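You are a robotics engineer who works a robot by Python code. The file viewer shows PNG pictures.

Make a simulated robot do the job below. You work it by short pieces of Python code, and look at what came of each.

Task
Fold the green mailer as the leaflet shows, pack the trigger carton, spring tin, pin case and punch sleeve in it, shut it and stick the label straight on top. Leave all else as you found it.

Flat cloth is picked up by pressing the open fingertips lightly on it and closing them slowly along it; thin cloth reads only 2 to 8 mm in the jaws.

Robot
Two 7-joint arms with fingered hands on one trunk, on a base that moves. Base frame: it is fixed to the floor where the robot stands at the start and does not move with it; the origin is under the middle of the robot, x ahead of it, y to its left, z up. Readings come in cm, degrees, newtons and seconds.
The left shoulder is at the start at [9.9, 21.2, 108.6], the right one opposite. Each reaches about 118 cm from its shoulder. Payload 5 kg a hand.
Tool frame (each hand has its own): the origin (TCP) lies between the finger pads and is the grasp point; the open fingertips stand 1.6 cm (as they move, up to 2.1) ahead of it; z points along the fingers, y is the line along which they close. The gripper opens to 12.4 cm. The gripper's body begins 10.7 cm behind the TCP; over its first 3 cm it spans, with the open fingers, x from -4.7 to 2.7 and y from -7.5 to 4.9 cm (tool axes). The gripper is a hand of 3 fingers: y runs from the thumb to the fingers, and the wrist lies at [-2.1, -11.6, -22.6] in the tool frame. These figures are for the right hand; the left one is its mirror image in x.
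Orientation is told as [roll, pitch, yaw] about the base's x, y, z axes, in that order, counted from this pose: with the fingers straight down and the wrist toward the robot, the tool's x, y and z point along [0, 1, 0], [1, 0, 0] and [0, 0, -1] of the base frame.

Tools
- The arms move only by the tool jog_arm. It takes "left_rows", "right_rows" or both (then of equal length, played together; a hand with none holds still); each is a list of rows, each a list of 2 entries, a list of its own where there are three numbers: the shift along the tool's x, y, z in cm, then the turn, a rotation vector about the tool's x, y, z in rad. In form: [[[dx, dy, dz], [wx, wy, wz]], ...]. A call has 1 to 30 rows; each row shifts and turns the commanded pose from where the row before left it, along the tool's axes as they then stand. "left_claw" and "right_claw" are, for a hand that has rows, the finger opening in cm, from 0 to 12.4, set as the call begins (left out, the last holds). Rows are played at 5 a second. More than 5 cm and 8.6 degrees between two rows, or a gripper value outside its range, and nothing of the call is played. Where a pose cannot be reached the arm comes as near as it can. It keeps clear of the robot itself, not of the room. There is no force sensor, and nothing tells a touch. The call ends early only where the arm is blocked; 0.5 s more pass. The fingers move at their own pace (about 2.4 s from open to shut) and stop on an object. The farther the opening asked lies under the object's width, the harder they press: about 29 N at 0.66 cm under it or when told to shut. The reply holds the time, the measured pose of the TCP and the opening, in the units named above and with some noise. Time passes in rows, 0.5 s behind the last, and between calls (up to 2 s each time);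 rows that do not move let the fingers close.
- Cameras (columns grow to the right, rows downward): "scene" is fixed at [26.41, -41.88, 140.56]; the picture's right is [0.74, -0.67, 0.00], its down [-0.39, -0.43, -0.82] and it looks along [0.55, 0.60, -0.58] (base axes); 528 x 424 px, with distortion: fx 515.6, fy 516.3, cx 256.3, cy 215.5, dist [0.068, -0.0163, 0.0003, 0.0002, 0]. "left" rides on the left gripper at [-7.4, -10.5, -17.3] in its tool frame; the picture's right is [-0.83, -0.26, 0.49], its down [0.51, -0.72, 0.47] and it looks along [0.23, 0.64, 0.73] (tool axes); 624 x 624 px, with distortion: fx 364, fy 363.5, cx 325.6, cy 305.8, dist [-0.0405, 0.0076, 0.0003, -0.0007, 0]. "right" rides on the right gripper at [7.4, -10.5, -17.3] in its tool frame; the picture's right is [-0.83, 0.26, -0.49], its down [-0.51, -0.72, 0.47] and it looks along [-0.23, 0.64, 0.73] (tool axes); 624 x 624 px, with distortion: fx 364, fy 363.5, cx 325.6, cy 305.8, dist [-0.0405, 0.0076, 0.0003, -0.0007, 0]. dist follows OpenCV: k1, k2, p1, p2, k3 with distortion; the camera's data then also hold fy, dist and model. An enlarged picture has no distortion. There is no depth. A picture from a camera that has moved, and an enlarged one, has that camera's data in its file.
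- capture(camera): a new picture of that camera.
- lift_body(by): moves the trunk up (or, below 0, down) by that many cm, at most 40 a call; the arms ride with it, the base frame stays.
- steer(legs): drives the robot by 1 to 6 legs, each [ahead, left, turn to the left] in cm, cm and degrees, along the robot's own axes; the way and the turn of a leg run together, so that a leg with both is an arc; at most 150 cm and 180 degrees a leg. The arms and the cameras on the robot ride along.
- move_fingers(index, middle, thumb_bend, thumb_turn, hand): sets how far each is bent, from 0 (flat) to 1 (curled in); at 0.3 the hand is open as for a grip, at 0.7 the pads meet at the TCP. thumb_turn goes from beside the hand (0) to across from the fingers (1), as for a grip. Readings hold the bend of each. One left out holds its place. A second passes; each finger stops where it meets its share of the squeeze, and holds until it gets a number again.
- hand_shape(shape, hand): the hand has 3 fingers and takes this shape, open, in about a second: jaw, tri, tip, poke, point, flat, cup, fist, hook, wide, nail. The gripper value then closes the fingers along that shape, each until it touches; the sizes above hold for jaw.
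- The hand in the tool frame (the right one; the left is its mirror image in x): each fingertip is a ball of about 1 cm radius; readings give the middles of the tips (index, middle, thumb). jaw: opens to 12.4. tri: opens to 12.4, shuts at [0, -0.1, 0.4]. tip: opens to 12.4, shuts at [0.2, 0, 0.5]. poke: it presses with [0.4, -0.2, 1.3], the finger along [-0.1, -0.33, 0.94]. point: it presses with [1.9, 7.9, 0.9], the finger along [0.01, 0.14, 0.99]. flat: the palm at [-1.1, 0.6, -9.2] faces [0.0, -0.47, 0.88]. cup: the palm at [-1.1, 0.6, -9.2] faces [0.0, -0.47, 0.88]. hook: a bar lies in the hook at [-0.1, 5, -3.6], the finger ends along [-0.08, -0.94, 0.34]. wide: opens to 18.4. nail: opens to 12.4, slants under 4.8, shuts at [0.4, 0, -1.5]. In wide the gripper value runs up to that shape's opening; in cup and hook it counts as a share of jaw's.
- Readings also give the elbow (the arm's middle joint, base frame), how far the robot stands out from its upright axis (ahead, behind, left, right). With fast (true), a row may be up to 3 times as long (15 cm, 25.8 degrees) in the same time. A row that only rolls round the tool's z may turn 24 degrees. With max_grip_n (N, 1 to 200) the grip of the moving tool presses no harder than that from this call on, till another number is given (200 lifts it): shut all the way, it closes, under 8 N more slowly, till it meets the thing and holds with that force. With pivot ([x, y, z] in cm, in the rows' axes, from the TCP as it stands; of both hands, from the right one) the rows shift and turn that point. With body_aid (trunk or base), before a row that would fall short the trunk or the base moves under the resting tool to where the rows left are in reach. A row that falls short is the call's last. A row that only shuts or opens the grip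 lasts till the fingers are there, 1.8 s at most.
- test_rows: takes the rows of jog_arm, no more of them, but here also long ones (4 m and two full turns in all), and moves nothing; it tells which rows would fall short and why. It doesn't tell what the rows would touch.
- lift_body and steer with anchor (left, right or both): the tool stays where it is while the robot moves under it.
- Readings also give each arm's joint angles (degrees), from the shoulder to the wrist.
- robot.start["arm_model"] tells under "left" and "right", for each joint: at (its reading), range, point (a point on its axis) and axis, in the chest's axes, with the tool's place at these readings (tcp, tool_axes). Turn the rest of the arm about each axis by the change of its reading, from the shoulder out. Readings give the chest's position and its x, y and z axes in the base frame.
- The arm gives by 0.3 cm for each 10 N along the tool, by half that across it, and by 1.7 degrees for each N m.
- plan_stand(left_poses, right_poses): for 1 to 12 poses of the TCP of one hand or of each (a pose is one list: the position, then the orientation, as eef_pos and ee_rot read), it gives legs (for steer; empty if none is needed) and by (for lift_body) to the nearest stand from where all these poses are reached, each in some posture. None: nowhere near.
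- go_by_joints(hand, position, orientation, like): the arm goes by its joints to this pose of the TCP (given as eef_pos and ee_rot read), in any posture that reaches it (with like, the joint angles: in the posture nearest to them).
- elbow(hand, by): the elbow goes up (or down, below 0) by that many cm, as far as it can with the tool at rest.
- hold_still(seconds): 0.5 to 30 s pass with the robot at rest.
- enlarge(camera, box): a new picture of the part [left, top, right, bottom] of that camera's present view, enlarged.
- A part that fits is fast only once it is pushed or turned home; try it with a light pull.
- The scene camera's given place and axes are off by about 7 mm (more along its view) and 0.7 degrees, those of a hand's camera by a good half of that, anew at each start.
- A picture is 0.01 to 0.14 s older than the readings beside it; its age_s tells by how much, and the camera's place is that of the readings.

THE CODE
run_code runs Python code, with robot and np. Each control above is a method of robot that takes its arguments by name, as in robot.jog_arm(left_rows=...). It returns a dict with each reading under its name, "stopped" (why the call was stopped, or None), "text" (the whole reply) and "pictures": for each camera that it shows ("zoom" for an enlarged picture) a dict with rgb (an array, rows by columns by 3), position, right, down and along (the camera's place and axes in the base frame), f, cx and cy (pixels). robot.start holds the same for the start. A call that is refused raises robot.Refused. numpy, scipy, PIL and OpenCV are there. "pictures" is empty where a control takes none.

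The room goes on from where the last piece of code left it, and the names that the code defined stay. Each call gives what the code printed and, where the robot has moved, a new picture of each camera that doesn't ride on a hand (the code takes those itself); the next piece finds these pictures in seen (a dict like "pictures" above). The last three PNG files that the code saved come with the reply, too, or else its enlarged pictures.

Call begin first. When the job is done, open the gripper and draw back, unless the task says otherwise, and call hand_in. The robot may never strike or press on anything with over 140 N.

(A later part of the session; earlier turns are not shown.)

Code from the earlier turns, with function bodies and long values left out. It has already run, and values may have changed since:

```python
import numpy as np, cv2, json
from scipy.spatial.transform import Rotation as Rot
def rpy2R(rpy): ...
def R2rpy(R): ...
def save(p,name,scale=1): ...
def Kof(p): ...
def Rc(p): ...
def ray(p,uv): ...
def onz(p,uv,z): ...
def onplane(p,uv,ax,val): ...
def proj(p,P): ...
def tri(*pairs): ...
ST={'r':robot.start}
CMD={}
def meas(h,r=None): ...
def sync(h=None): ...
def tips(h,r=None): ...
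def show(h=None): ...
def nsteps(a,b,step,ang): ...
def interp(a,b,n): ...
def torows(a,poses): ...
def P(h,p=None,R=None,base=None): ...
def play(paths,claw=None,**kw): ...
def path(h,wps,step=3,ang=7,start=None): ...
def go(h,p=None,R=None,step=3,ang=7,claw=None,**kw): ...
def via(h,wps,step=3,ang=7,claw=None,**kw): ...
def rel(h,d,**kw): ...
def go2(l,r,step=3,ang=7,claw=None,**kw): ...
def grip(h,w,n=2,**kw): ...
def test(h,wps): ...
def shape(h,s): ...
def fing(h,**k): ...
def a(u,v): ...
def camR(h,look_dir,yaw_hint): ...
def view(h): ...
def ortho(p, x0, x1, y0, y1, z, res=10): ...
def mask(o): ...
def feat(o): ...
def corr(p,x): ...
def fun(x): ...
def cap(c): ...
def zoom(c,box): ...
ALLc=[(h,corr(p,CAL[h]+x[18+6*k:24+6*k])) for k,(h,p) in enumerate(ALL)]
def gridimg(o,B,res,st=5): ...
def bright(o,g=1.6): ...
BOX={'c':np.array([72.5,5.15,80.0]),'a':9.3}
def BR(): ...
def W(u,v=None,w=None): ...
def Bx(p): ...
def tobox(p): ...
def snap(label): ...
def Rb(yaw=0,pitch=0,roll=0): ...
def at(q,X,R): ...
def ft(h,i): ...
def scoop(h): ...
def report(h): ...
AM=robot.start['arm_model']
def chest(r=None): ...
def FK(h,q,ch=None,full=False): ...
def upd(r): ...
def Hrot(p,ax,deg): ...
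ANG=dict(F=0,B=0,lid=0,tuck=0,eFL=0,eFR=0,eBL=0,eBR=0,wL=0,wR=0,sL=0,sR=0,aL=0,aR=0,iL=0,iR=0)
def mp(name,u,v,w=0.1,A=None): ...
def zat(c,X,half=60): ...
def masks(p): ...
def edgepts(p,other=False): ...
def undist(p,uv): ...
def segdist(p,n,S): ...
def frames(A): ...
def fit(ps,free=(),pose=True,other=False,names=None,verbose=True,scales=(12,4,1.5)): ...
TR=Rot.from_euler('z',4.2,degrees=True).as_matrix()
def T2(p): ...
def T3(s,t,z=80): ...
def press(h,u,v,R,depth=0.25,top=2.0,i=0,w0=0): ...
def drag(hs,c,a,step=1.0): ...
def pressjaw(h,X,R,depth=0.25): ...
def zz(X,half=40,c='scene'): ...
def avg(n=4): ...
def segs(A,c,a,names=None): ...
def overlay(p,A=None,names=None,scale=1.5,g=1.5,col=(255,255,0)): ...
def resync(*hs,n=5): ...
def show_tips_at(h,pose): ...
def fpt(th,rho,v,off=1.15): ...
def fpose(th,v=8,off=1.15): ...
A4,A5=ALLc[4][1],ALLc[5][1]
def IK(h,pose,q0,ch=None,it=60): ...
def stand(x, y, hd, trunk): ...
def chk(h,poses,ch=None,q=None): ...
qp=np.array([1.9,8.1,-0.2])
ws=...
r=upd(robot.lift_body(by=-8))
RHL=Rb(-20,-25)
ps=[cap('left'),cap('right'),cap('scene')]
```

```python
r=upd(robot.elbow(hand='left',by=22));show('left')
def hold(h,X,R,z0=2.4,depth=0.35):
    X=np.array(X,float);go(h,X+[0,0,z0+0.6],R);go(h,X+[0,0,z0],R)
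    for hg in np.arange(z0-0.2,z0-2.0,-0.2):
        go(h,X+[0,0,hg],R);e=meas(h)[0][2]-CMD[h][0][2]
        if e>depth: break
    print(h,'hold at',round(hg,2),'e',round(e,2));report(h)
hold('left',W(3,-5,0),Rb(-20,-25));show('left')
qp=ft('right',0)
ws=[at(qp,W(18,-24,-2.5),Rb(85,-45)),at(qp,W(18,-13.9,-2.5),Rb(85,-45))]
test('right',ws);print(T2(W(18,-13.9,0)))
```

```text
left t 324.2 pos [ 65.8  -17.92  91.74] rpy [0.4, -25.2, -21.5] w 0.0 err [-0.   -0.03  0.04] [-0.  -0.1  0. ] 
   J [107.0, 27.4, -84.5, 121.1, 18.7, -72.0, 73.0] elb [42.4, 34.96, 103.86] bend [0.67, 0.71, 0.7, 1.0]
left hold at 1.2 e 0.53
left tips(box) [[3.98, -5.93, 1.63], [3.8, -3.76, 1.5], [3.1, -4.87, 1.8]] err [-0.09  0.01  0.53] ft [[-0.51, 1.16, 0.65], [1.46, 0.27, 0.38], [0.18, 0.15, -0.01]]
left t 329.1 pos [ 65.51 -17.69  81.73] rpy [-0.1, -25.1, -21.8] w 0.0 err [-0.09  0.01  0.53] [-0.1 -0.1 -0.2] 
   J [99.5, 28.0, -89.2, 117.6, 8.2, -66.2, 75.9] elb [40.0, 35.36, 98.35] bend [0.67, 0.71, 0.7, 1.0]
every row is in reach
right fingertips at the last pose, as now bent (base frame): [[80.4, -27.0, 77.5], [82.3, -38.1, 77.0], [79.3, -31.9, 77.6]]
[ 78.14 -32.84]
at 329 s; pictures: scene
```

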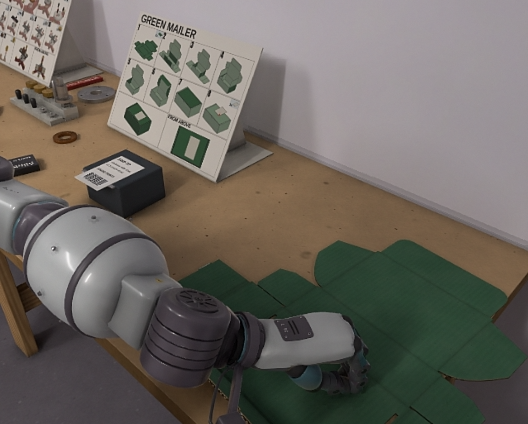

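```python
def bpt(th,rho,v,off=1.15):
    t=np.radians(th);return W(7.75+rho*np.cos(t)+off*np.sin(t),v,0.15+rho*np.sin(t)-off*np.cos(t))
def bpose(th,off=1.15):
    rho=np.interp(th,[0,20,60,90],[10.25,10.25,9,6.8]);v=np.interp(th,[0,15,25,90],[-13.4,-13.4,-10,-9.3])
    return at(qp,bpt(th,rho,v,off),Rb(np.interp(th,[0,15,60,90,120],[85,86,98,108,104]),np.interp(th,[0,50,90,120],[-45,-45,-32,-22])))
chk('right',[bpose(t) for t in (0,30,60,75,90,105,120)])
via('right',[at(qp,W(18,-24,-3),Rb(85,-45)),at(qp,W(18,-13.4,-3),Rb(85,-45))],step=2);report('right')
via('right',[bpose(t) for t in range(0,21,4)],step=1);report('right');report('left')
a1=overlay(cap('left'),dict(B=15))
via('right',[bpose(t) for t in range(25,46,4)],step=1);report('right');report('left');show('right')
ANG['B']=45;ps=[cap('left'),cap('scene')];fit(ps,['B','lid','wR'],other=True)
save(np.hstack([a1,overlay(ps[0])]),'c.png')
```

```text
right [ 74.  30. -13.  48. 113. -89. -91.] e 0.0 elb [ 37. -50.  86.] wrist [ 81. -56.  82.]
   right [ 76.  29. -14.  53. 113. -91. -86.] e 0.0 elb [ 38. -49.  87.] wrist [ 83. -53.  87.]
   right [ 77.  31. -17.  58. 113. -97. -82.] e 0.0 elb [ 39. -50.  88.] wrist [ 83. -51.  92.]
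   right [  78.   32.  -19.   61.  112. -100.  -81.] e 0.0 elb [ 39. -51.  89.] wrist [ 83. -50.  95.]
   right [  80.   32.  -22.   63.  110. -103.  -81.] e 0.0 elb [ 39. -51.  90.] wrist [ 83. -48.  96.]
   right [  77.   35.  -22.   72.  108. -100.  -77.] e 0.0 elb [ 37. -53.  89.] wrist [ 80. -47.  99.]
   right [ 74.  38. -22.  79. 105. -97. -72.] e 0.0 elb [ 36. -55.  89.] wrist [ 77. -47. 101.]
right tips(box) [[18.1, -13.5, -2.96], [20.49, -24.51, -3.48], [17.33, -18.51, -2.92]] err [ 0.1  -0.11  0.04] ft [[1.87, 7.18, 0.38], [-1.41, -0.8, -6.87], [2.23, 3.63, -3.22]]
right tips(box) [[17.9, -11.81, 3.15], [20.63, -22.8, 1.99], [17.27, -16.91, 2.49]] err [ 0.08 -0.23 -0.12] ft [[1.85, 7.75, -0.1], [-1.41, -0.8, -6.87], [2.23, 3.63, -3.22]]
left tips(box) [[4.09, -5.95, 1.59], [3.91, -3.79, 1.46], [3.21, -4.9, 1.76]] err [ 0.02 -0.02  0.49] ft [[-0.51, 1.16, 0.65], [1.46, 0.27, 0.38], [0.18, 0.15, -0.01]]
right tips(box) [[15.15, -9.7, 6.7], [19.29, -20.4, 5.54], [15.25, -14.96, 6.07]] err [-0.   -0.12  0.01] ft [[1.96, 7.8, 0.04], [-1.41, -0.8, -6.87], [2.23, 3.63, -3.22]]
left tips(box) [[4.06, -5.97, 1.59], [3.88, -3.8, 1.46], [3.18, -4.91, 1.76]] err [-0.01 -0.03  0.49] ft [[-0.51, 1.16, 0.65], [1.46, 0.27, 0.38], [0.18, 0.15, -0.01]]
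right t 336.8 pos [ 79.8  -28.22  81.23] rpy [0.0, -44.8, 92.4] w 0.01 err [-0.   -0.12  0.01] [-0.2 -0.   0. ] 
   J [76.6, 29.6, -14.8, 54.6, 113.6, -94.2, -84.3] elb [38.75, -49.07, 87.4] bend [0.28, 1.0, 1.0, 0.86]
fit c [ 61.15 -11.53  80.  ] a 7.53 table [ 60.14 -15.98] {'B': 40.7, 'lid': 1.4, 'wR': 43.9} med 1.77 inl 0.52
at 337 s; pictures: scene, c.png
```

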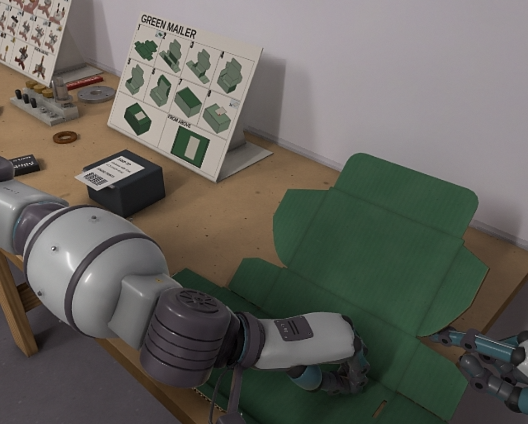

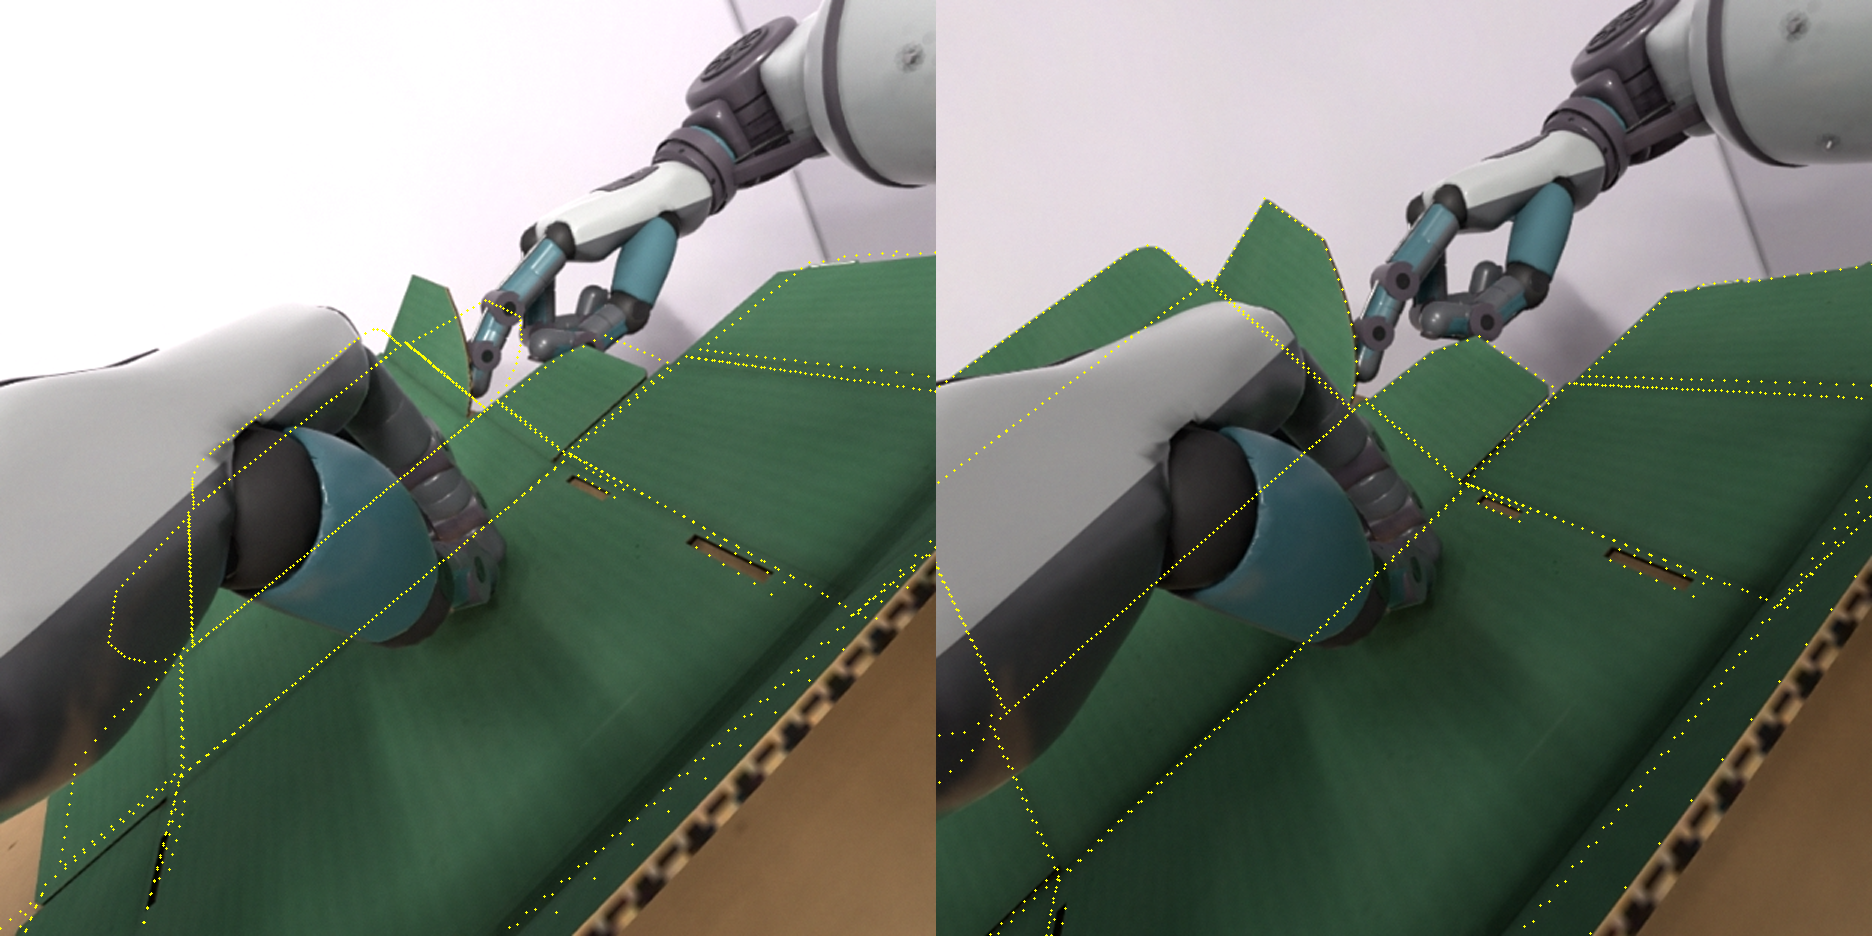

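```python
report('right')
cur=CMD['right'];qp=np.array([1.9,7.4,0.25])
go('right',cur[0]+[1.2,0,-2.6],step=0.8)
ANG['B']=25;ps=[cap('left'),cap('scene')];fit(ps,['B','lid','wR','F'],other=True)
rel('left',[0,0,1.5]);go('left',W(1.5,-9,3),Rb(-25,-25))
ps=[cap('left'),cap('scene')];fit(ps,['B','lid','wR','F'],other=True)
hold('left',W(1.5,-9,0),Rb(-25,-25),depth=0.45)
ps=[cap('left'),cap('scene')];fit(ps,['B','lid','wR','F'],other=True);report('right')
save(overlay(ps[0]),'c.png');save(overlay(ps[1],scale=2),'d.png')
```

```text
right tips(box) [[14.85, -13.27, 6.7], [17.23, -24.5, 5.54], [14.11, -18.48, 6.07]] err [-0.   -0.12  0.01] ft [[1.96, 7.8, 0.04], [-1.41, -0.8, -6.87], [2.23, 3.63, -3.22]]
fit c [ 61.49 -11.49  80.  ] a 7.59 table [ 60.49 -15.96] {'B': 25.1, 'lid': 0.9, 'wR': 36.2, 'F': 53.8} med 1.02 inl 0.56
fit c [ 60.73 -10.7   80.  ] a 9.14 table [ 59.79 -15.12] {'B': 3.1, 'lid': -3.4, 'wR': 27.2, 'F': 68.5} med 3.02 inl 0.43
left hold at 1.0 e 0.59
left tips(box) [[2.49, -10.03, 1.5], [2.49, -7.85, 1.36], [1.7, -8.89, 1.66]] err [ 0.01 -0.    0.59] ft [[-0.51, 1.16, 0.65], [1.46, 0.27, 0.38], [0.18, 0.15, -0.01]]
fit c [ 61.15 -10.49  80.  ] a 8.88 table [ 60.22 -14.94] {'B': 10.5, 'lid': -1.2, 'wR': 27.2, 'F': 78.7} med 2.81 inl 0.46
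right tips(box) [[15.54, -14.83, 4.0], [17.7, -25.97, 2.94], [14.71, -19.89, 3.48]] err [-0.    0.03  0.02] ft [[1.96, 7.62, 0.02], [-1.41, -0.8, -6.87], [2.23, 3.63, -3.22]]
at 346 s; pictures: scene, c.png, d.png
```

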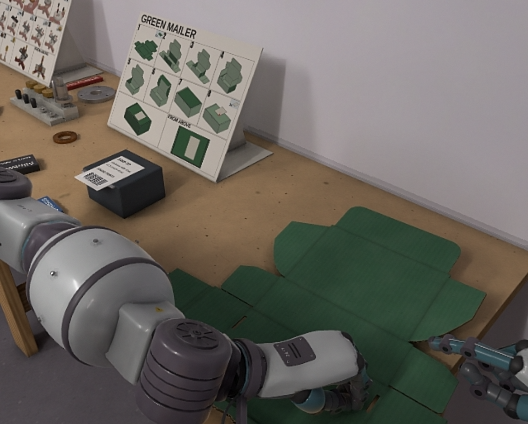

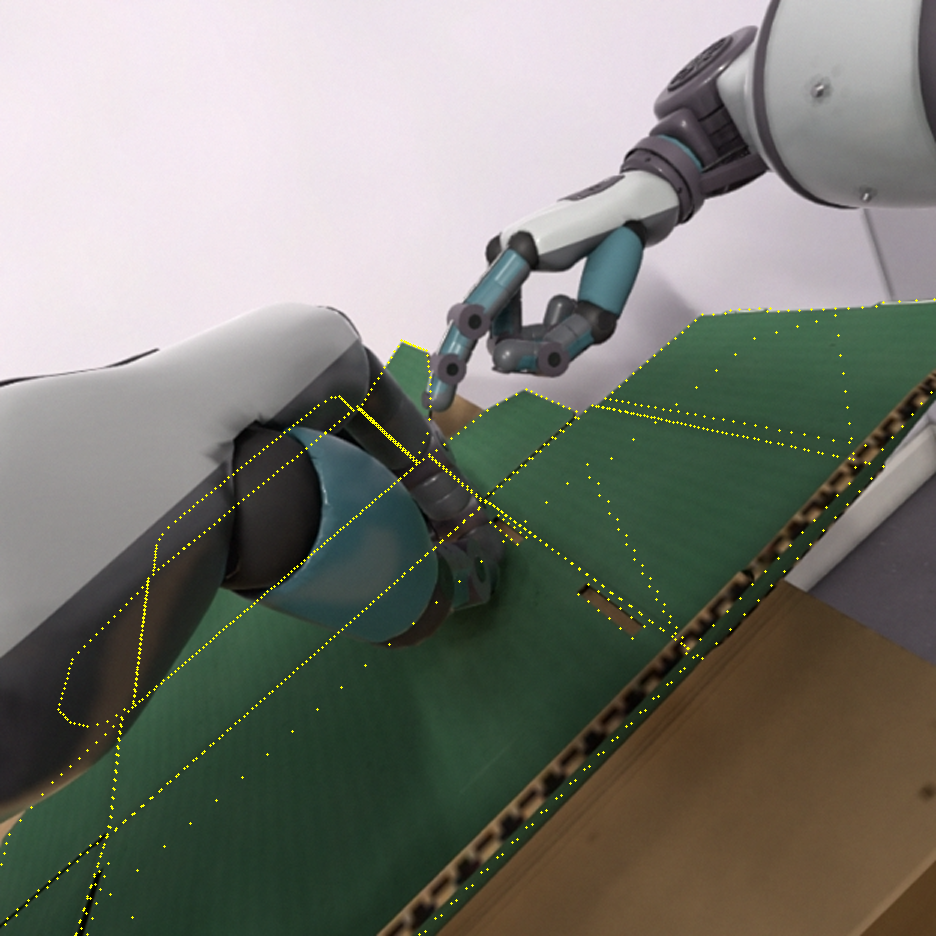

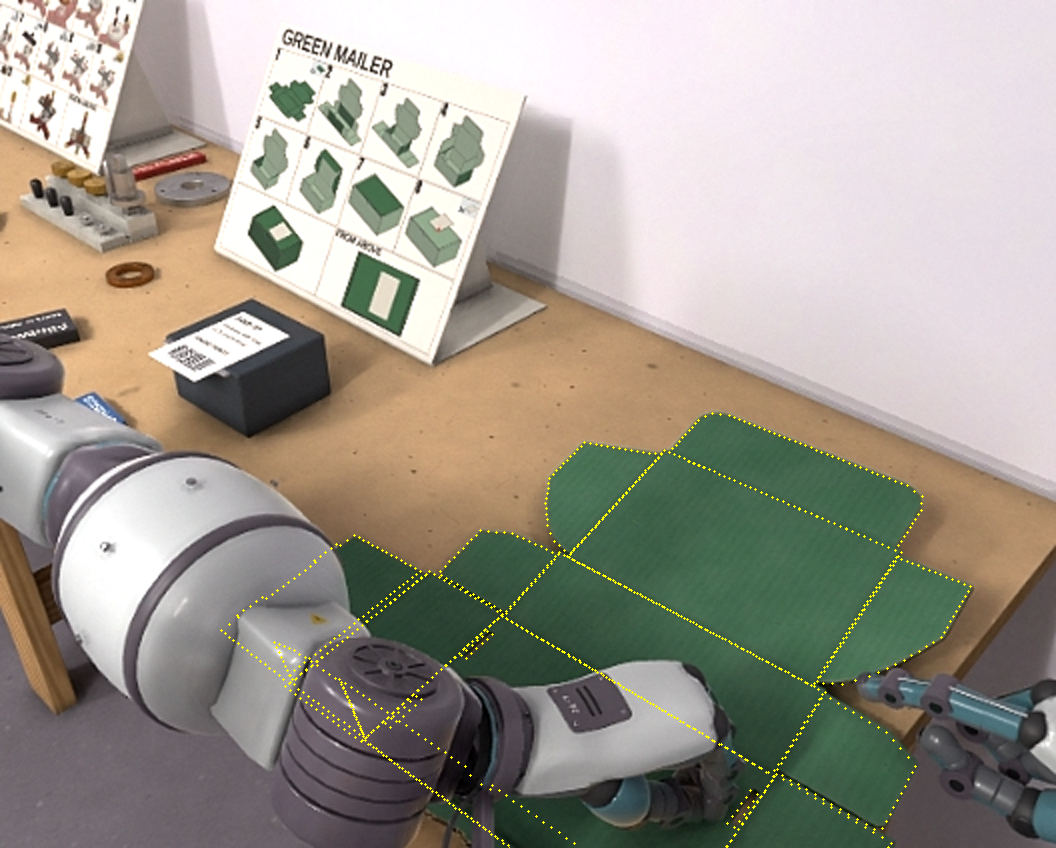

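```python
ANG['F']=56
def fitb(free=('B','lid'),**k):
    global ps
    ps=[cap('left'),cap('scene')];fit(ps,list(free),**k)
fitb(('B','lid','wR'))
def bpose(th,off=1.15):
    rho=np.interp(th,[0,25,60,85],[12.5,12.5,9.0,6.8]);v=np.interp(th,[0,90],[-7.5,-7.5])
    return at(qp,bpt(th,rho,v,off),Rb(np.interp(th,[0,20,60,90,120],[80,82,96,103,100]),np.interp(th,[0,20,50,90,120],[-35,-37,-42,-30,-22])))
chk('right',[bpose(t) for t in (15,30,60,75,90,105,120)])
via('right',[at(qp,W(16,-21,4),Rb(80,-38)),at(qp,W(20.2,-21,1.7),Rb(80,-36)),at(qp,W(20.2,-13,1.7),Rb(80,-35)),at(qp,W(20.2,-10,2.0),Rb(80,-35)),bpose(16)],step=1.2);report('right')
via('right',[bpose(t) for t in range(20,46,4)],step=1);report('right');report('left')
ANG['B']=45;fitb(('B','lid','wR'),other=True);report('right')
save(overlay(ps[0]),'c.png');save(overlay(ps[1],scale=2),'d.png')
```

```text
fit c [ 60.87 -10.55  80.  ] a 8.85 table [ 59.93 -14.98] {'B': 12.2, 'lid': -2.8, 'wR': 27.2} med 0.75 inl 0.81
   right [ 81.  25. -21.  51. 105. -88. -84.] e 0.0 elb [ 42. -45.  89.] wrist [ 86. -44.  89.]
   right [ 83.  24. -20.  51. 107. -92. -84.] e 0.0 elb [ 42. -45.  89.] wrist [ 87. -44.  91.]
   right [  83.   25.  -21.   54.  110. -101.  -84.] e 0.0 elb [ 42. -46.  90.] wrist [ 86. -43.  93.]
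   right [  82.   27.  -23.   59.  109. -103.  -82.] e 0.0 elb [ 42. -47.  90.] wrist [ 86. -42.  95.]
   right [  82.   28.  -25.   62.  107. -105.  -82.] e 0.0 elb [ 42. -47.  90.] wrist [ 85. -41.  97.]
   right [  80.   31.  -25.   70.  106. -102.  -77.] e 0.0 elb [ 40. -50.  89.] wrist [ 82. -41.  99.]
   right [  78.   33.  -25.   77.  104. -100.  -74.] e 0.0 elb [ 38. -52.  89.] wrist [ 80. -41. 101.]
right tips(box) [[20.09, -7.51, 3.0], [21.71, -18.8, 3.3], [18.92, -12.6, 3.06]] err [-0.1  -0.09  0.01] ft [[1.8, 7.76, -0.05], [-1.41, -0.8, -6.87], [2.23, 3.63, -3.22]]
right tips(box) [[16.21, -7.45, 7.15], [19.56, -18.44, 6.64], [15.9, -12.71, 6.81]] err [-0.02 -0.12 -0.04] ft [[1.91, 7.83, -0.04], [-1.41, -0.8, -6.87], [2.23, 3.63, -3.22]]
left tips(box) [[2.37, -10.13, 1.5], [2.36, -7.95, 1.36], [1.61, -9.05, 1.73]] err [-0.01  0.01  0.59] ft [[-0.51, 1.16, 0.65], [1.46, 0.27, 0.38], [0.15, 0.23, -0.05]]
fit c [ 60.8  -10.51  80.  ] a 9.14 table [ 59.87 -14.94] {'B': 52.4, 'lid': 5.9, 'wR': 26.3} med 1.86 inl 0.53
right tips(box) [[16.23, -7.59, 7.15], [19.52, -18.59, 6.64], [15.9, -12.84, 6.81]] err [-0.02 -0.12 -0.04] ft [[1.91, 7.83, -0.04], [-1.41, -0.8, -6.87], [2.23, 3.63, -3.22]]
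at 353 s; pictures: scene, c.png, d.png
```

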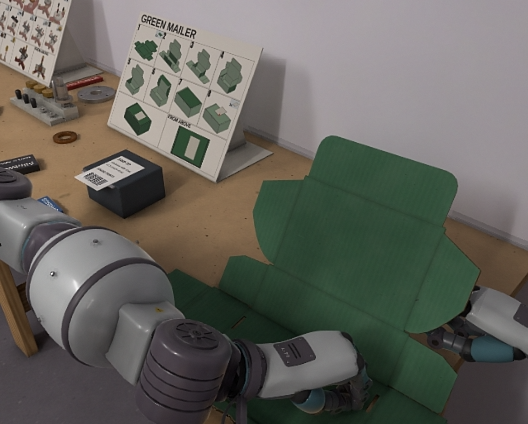

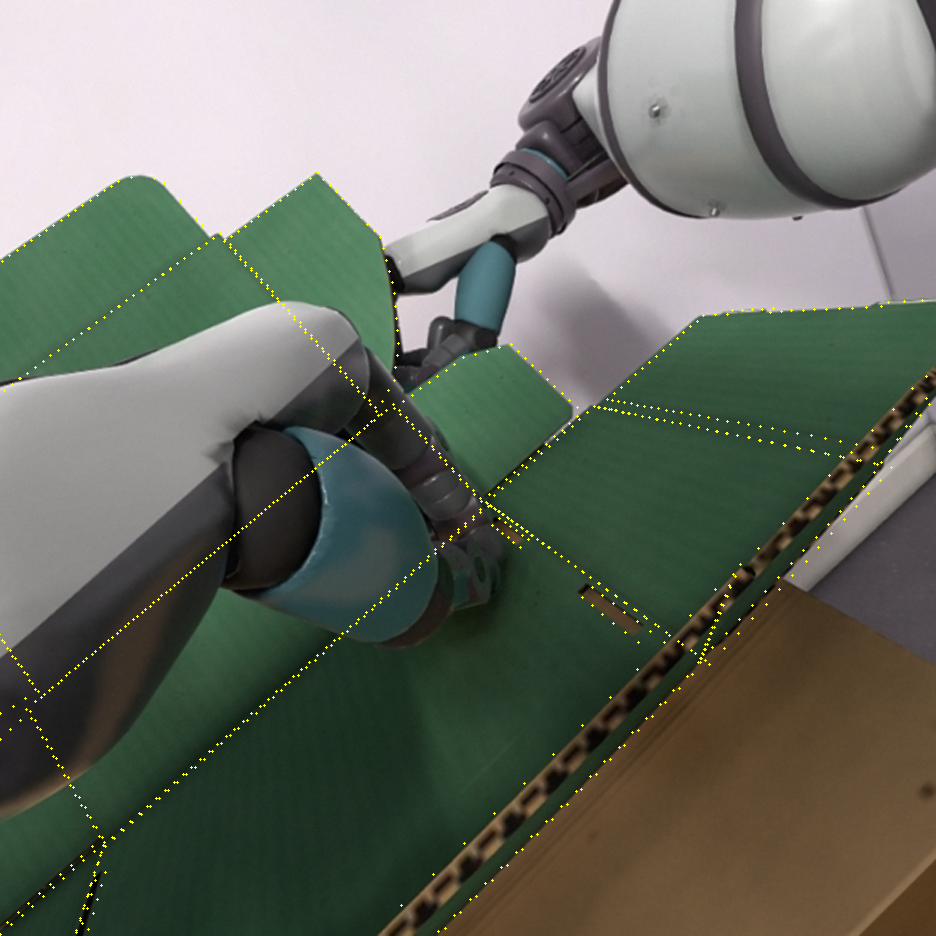

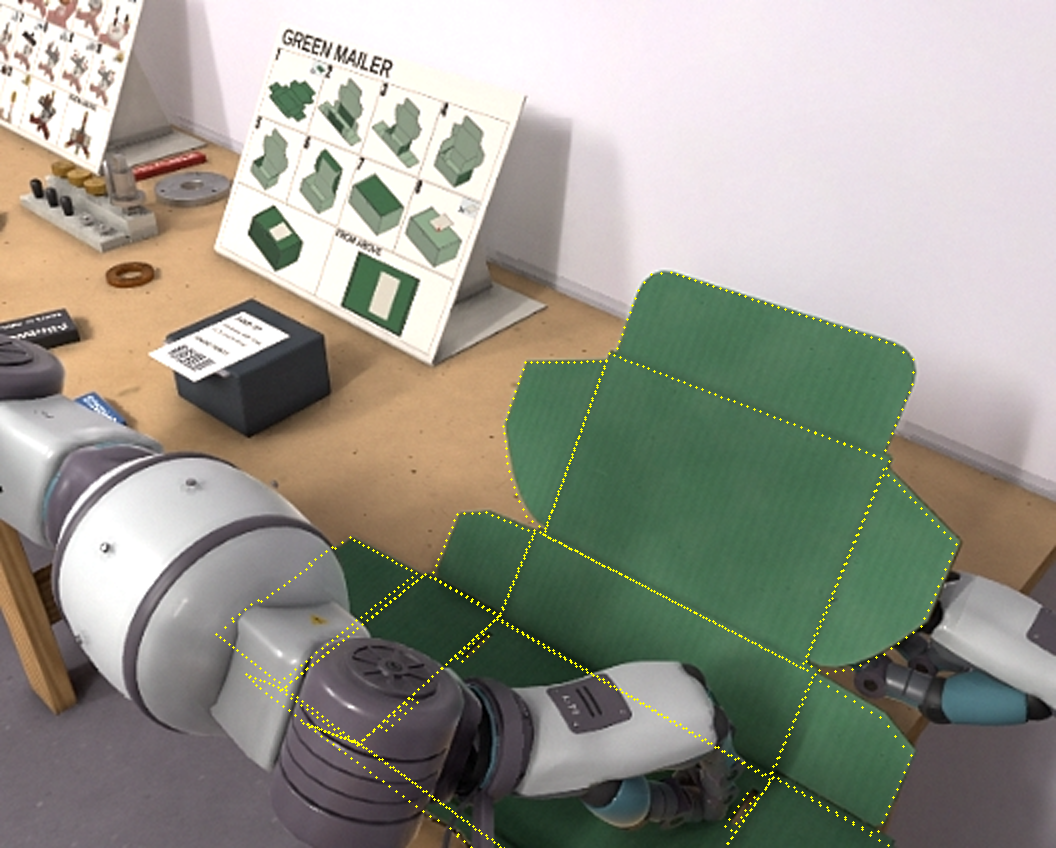

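```python
via('right',[bpose(t) for t in range(48,93,4)],step=1);report('right');report('left');show('right')
ANG['B']=92;ANG['lid']=0;fitb(('B','lid','wR','eBR'),other=True);report('right')
save(overlay(ps[0]),'c.png');save(overlay(ps[1],scale=2),'d.png')
```

```text
right tips(box) [[8.78, -7.29, 7.29], [14.34, -17.24, 9.1], [9.55, -12.51, 8.13]] err [ 0.09 -0.06 -0.03] ft [[1.85, 7.79, 0.11], [-1.41, -0.8, -6.87], [2.23, 3.63, -3.22]]
left tips(box) [[2.38, -10.19, 1.5], [2.38, -8.02, 1.36], [1.62, -9.11, 1.73]] err [-0.01  0.01  0.59] ft [[-0.51, 1.16, 0.65], [1.46, 0.27, 0.38], [0.15, 0.23, -0.05]]
right t 356.3 pos [ 74.85 -21.98  83.53] rpy [0.3, -29.6, 111.5] w 0.0 err [ 0.09 -0.06 -0.03] [ 0.   0.3 -0.3] 
   J [82.1, 28.4, -25.4, 63.0, 107.3, -104.1, -80.9] elb [41.41, -47.66, 90.0] bend [0.28, 1.0, 1.0, 0.86]
fit c [ 60.79 -10.55  80.  ] a 9.26 table [ 59.85 -14.98] {'B': 90.7, 'lid': 4.9, 'wR': 24.4, 'eBR': -2.8} med 1.27 inl 0.57
right tips(box) [[8.78, -7.27, 7.29], [14.32, -17.23, 9.1], [9.54, -12.49, 8.13]] err [ 0.09 -0.06 -0.03] ft [[1.85, 7.79, 0.11], [-1.41, -0.8, -6.87], [2.23, 3.63, -3.22]]
at 356 s; pictures: scene, c.png, d.png
```

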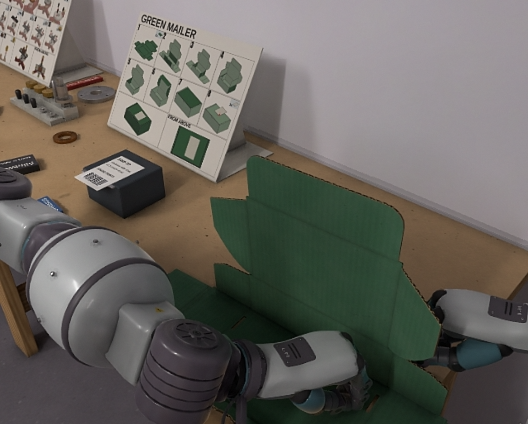

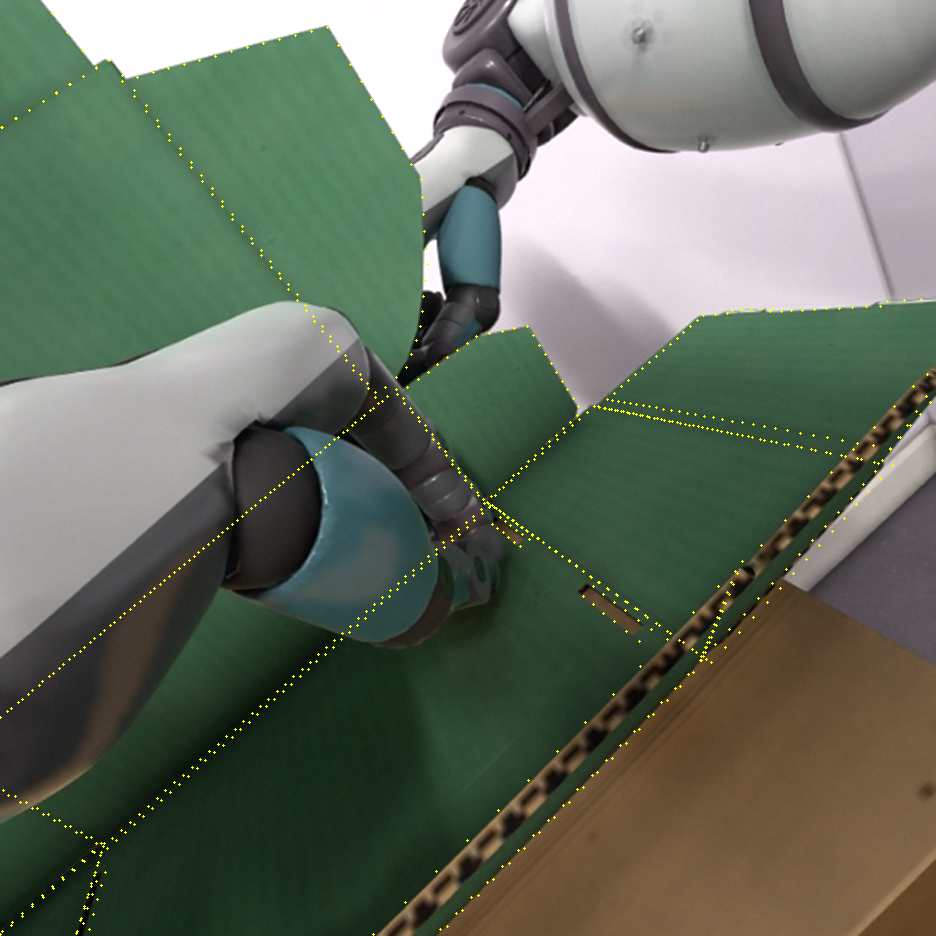

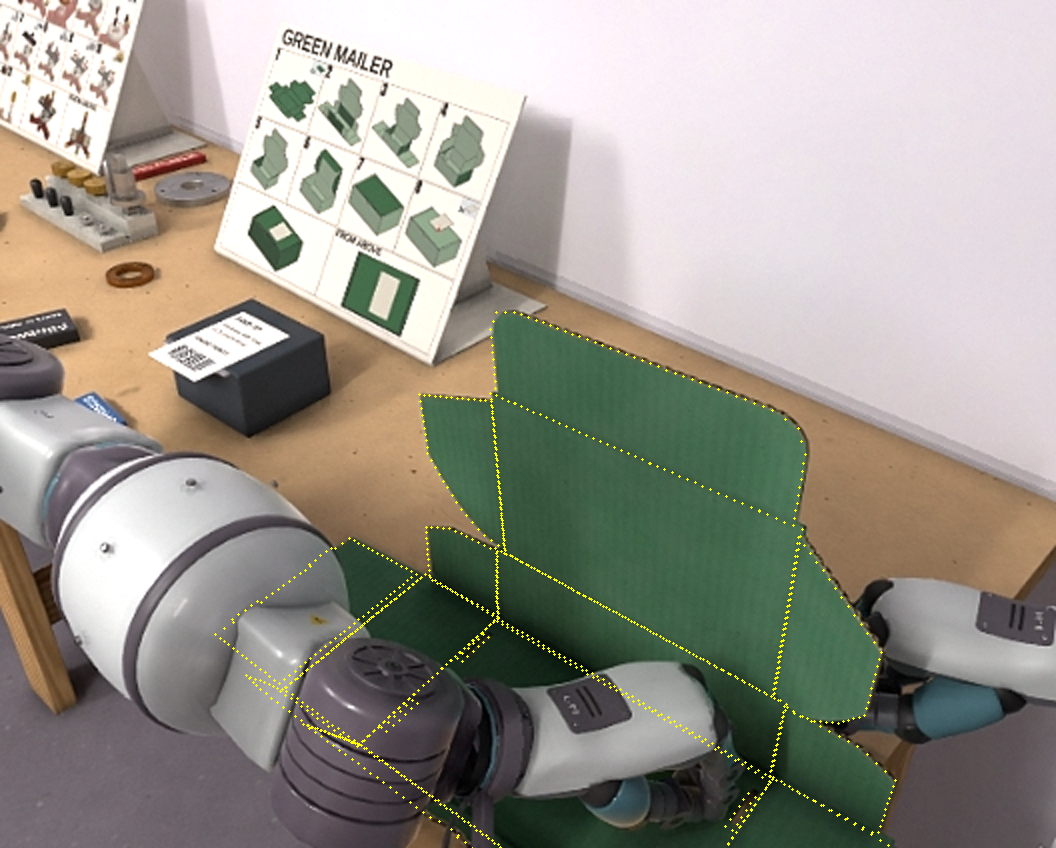

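```python
qh=np.array([0.5,0.7,0.5]);Xh=CMD['left'][0]+CMD['left'][1]@qh
go('left',*at(qh,Xh,Rb(-25,-31)),ang=3);report('left')
def bpose2(th,off=1.05):
    return at(qp,bpt(th,6.5,-7.5,off),Rb(np.interp(th,[60,90,120],[100,104,104]),np.interp(th,[50,90,120],[-42,-32,-24])))
via('right',[bpose2(t) for t in range(94,117,3)]+[bpose2(116)],step=0.8);report('right');report('left')
ANG['B']=114;ANG['lid']=0;fitb(('B','lid','wR','eBR'),other=True);a1=overlay(ps[1],scale=1.5)
via('right',[bpose2(t) for t in range(112,69,-6)],step=1.0)
ANG['B']=87;ANG['lid']=0;fitb(('B','lid','wR','eBR'),other=True);report('right')
save(overlay(ps[0]),'c.png');save(np.hstack([a1,overlay(ps[1],scale=1.5)]),'d.png')
```

```text
left tips(box) [[2.24, -10.26, 1.68], [2.37, -7.83, 1.38], [1.44, -9.12, 1.63]] err [-0.13 -0.04  0.64] ft [[-0.58, 1.23, 0.6], [1.68, 0.29, 0.37], [0.11, 0.17, 0.01]]
right tips(box) [[6.15, -7.34, 6.92], [11.78, -16.9, 9.51], [6.92, -12.35, 8.11]] err [ 0.2 -0.   0.1] ft [[1.79, 7.69, 0.01], [-1.41, -0.8, -6.87], [2.23, 3.63, -3.22]]
left tips(box) [[2.04, -10.69, 1.74], [2.38, -7.98, 1.55], [1.35, -9.3, 1.62]] err [-0.1  -0.04  0.75] ft [[-1.06, 1.18, 0.62], [1.54, 0.36, 0.35], [-0.1, 0.08, 0.1]]
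fit c [ 60.73 -10.77  80.  ] a 9.16 table [ 59.78 -15.19] {'B': 118.1, 'lid': -10.5, 'wR': 29.7, 'eBR': -6.9} med 4.83 inl 0.36
fit c [ 60.78 -10.61  80.  ] a 9.08 table [ 59.84 -15.03] {'B': 74.5, 'lid': 4.3, 'wR': 25.3, 'eBR': -3.6} med 1.86 inl 0.51
right tips(box) [[10.91, -7.61, 6.35], [16.32, -17.62, 6.65], [11.62, -12.71, 6.42]] err [ 0.01 -0.02  0.  ] ft [[1.92, 7.7, -0.07], [-1.41, -0.8, -6.87], [2.23, 3.63, -3.22]]
at 362 s; pictures: scene, c.png, d.png
```

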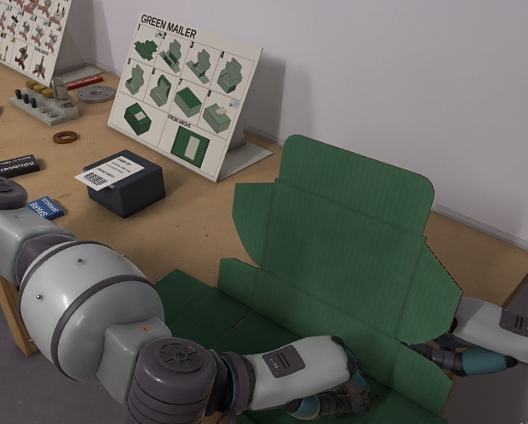

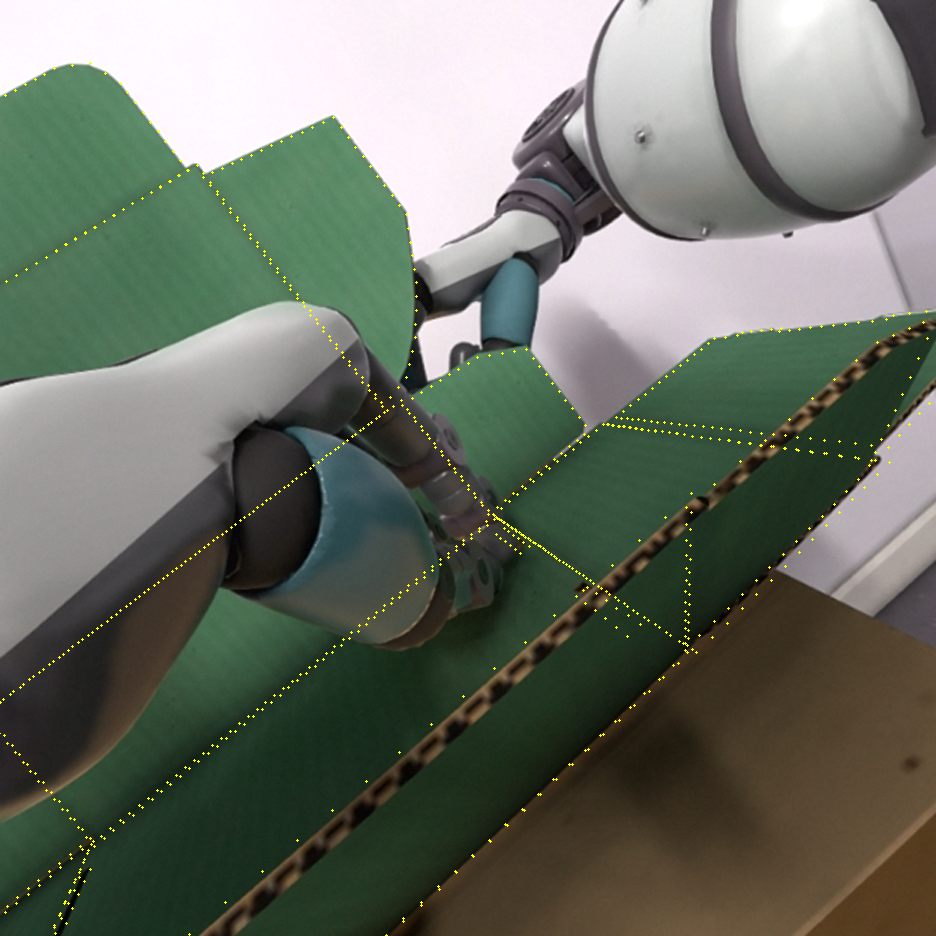

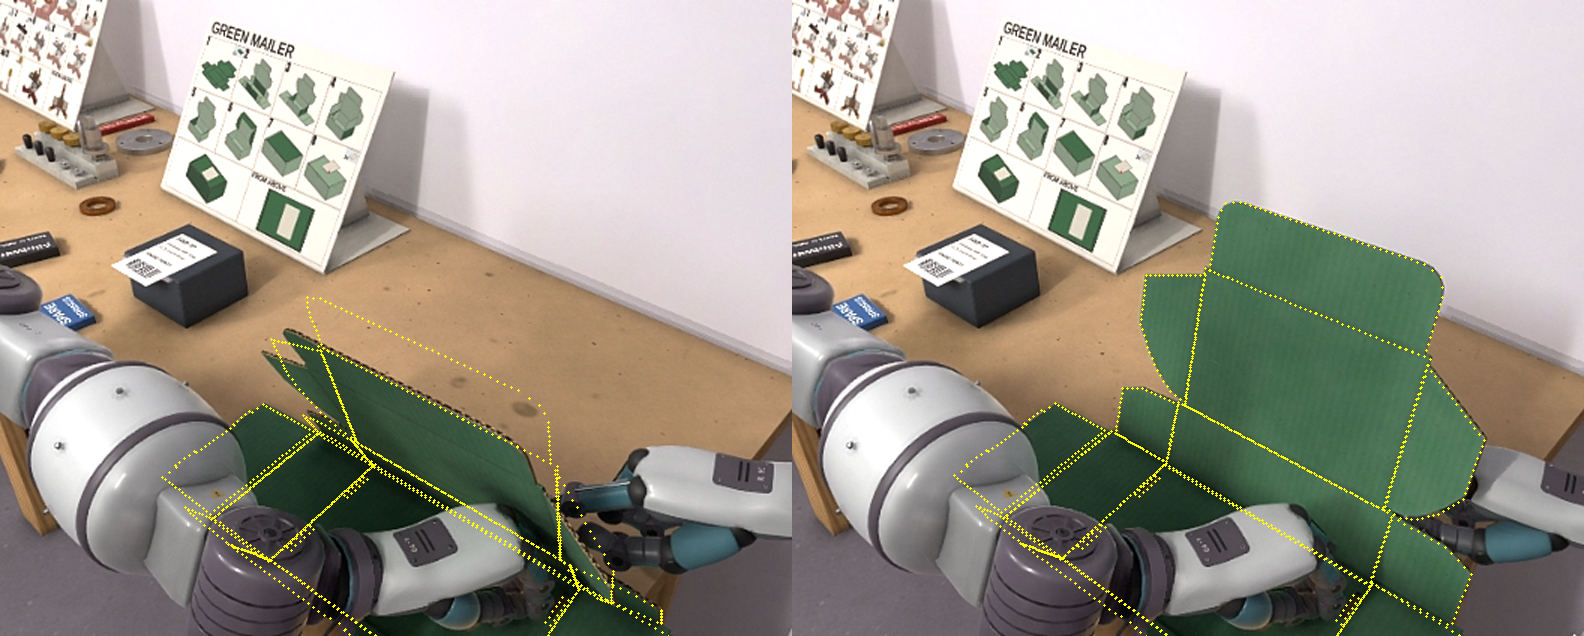

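```python
via('right',[bpose2(64,2.2)],step=1.0)
fitb(('B','lid','wR','eBR','tuck'),other=True);report('right');report('left')
def fits(free=('B','lid'),inits=None,cams=('left','scene'),**k):
    global ps
    ps=[cap(c) for c in cams];best=None;A0=dict(ANG);B0=dict(BOX)
    for ini in inits or [{}]:
        ANG.update(A0);ANG.update(ini);BOX.update(B0);fit(ps,list(free),verbose=False,**k)
        S=segs(ANG,BOX['c'],BOX['a']);sc=0
        for p in ps:
            e=edgepts(p,k.get('other',False))
            if len(e)>10: sc+=np.mean(np.minimum(segdist(p,undist(p,e[::4]),S),4))
        if best is None or sc<best[0]: best=(sc,dict(ANG),dict(BOX))
    ANG.update(best[1]);BOX.update(best[2]);print('fits c',BOX['c'],'a %.2f'%BOX['a'],{k:round(ANG[k],1) for k in free},'score %.2f'%best[0])
save(overlay(ps[1],scale=2),'d.png')
```

```text
fit c [ 60.82 -10.61  80.  ] a 9.03 table [ 59.88 -15.03] {'B': 71.2, 'lid': 3.2, 'wR': 25.9, 'eBR': -3.0, 'tuck': -0.2} med 1.66 inl 0.53
right tips(box) [[12.39, -7.52, 5.46], [17.69, -17.6, 5.45], [13.04, -12.63, 5.38]] err [-0.12 -0.07 -0.03] ft [[1.92, 7.7, -0.07], [-1.41, -0.8, -6.87], [2.23, 3.63, -3.22]]
left tips(box) [[2.06, -10.62, 1.75], [2.39, -7.91, 1.56], [1.37, -9.24, 1.63]] err [-0.1  -0.04  0.76] ft [[-1.06, 1.18, 0.62], [1.54, 0.36, 0.35], [-0.1, 0.08, 0.1]]
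at 363 s; pictures: scene, d.png
```

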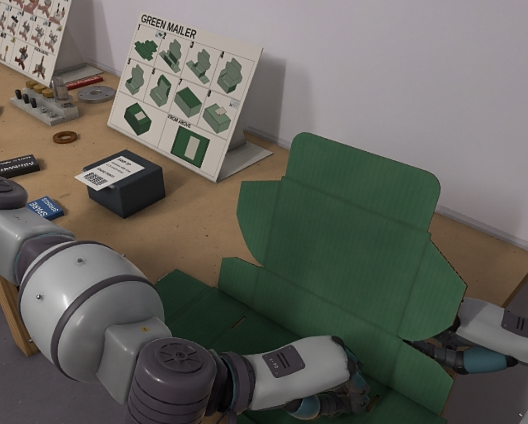

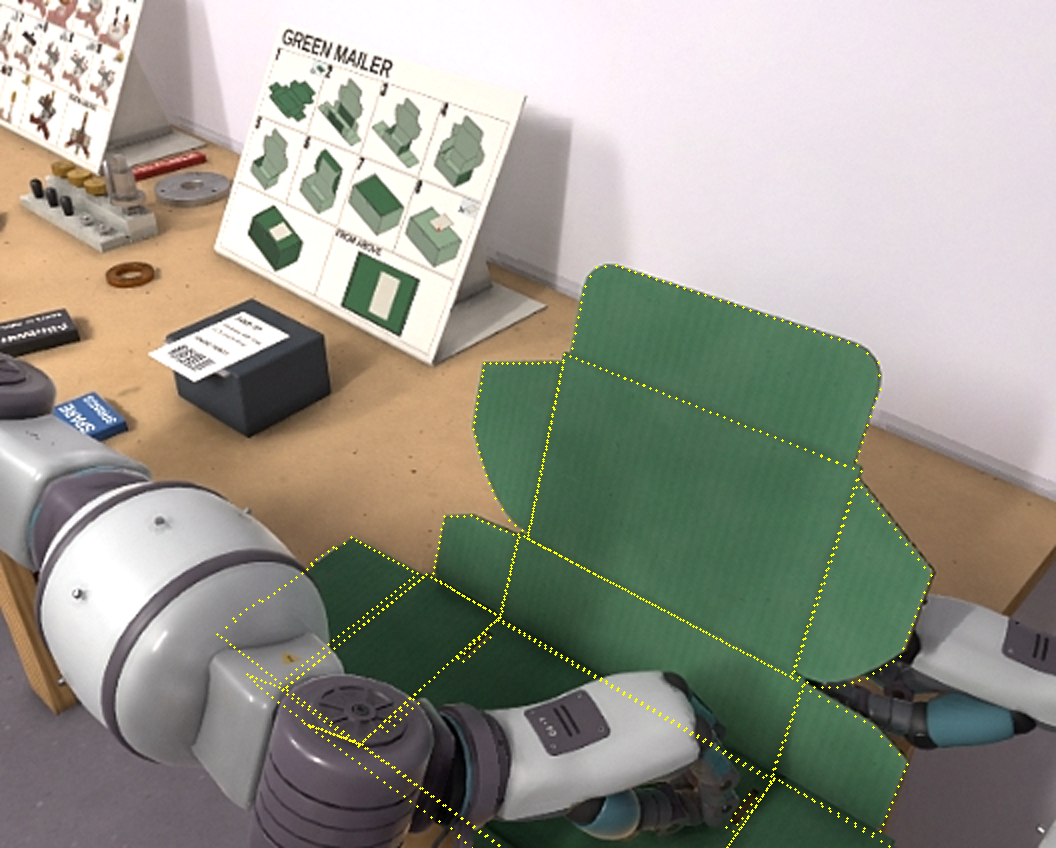

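```python
rel('left',[0,0,1.8]);go('left',W(-1.6,-8.5,3.2),Rb(-25,-31))
hold('left',W(-1.6,-8.5,0),Rb(-25,-31),depth=0.45)
fits(('B','lid'),other=True)
via('right',[bpose2(t) for t in range(70,131,4)],step=0.9);report('right');report('left')
fits(('B','lid'),[dict(B=b,lid=l) for b in (122,130) for l in (-12,-3,4)],other=True);a1=overlay(ps[1],scale=1.5)
via('right',[bpose2(t) for t in range(124,75,-6)]+[bpose2(72,2.2)],step=1.0)
fits(('B','lid'),[dict(B=b,lid=3) for b in (78,88)],other=True);report('right')
save(overlay(ps[0]),'c.png');save(np.hstack([a1,overlay(ps[1],scale=1.5)]),'d.png')
```

```text
left hold at 1.2 e 0.46
left tips(box) [[-0.74, -9.74, 1.75], [-0.63, -7.22, 1.43], [-1.56, -8.51, 1.78]] err [-0.03  0.09  0.46] ft [[-0.85, 1.21, 0.63], [1.49, 0.22, 0.41], [-0.07, 0.14, -0.05]]
fits c [ 60.81 -10.56  80.  ] a 8.96 {'B': 70.7, 'lid': 4.0} score 4.14
right tips(box) [[4.68, -7.16, 6.34], [10.28, -16.74, 9.05], [5.44, -12.2, 7.57]] err [0.15 0.11 0.11] ft [[1.79, 7.76, -0.01], [-1.41, -0.8, -6.87], [2.23, 3.63, -3.22]]
left tips(box) [[-0.65, -9.79, 1.64], [-0.55, -7.26, 1.32], [-1.48, -8.55, 1.67]] err [0.04 0.1  0.35] ft [[-0.85, 1.21, 0.63], [1.49, 0.22, 0.41], [-0.07, 0.14, -0.05]]
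fits c [ 60.48 -10.72  80.  ] a 9.98 {'B': 143.5, 'lid': -27.8} score 5.19
fits c [ 60.65 -10.66  80.  ] a 8.95 {'B': 83.3, 'lid': 4.2} score 4.05
right tips(box) [[11.78, -7.16, 6.23], [17.43, -17.19, 6.59], [12.62, -12.4, 6.32]] err [ 0.01 -0.02  0.11] ft [[1.89, 7.83, 0.0], [-1.41, -0.8, -6.87], [2.23, 3.63, -3.22]]
at 377 s; pictures: scene, c.png, d.png
```

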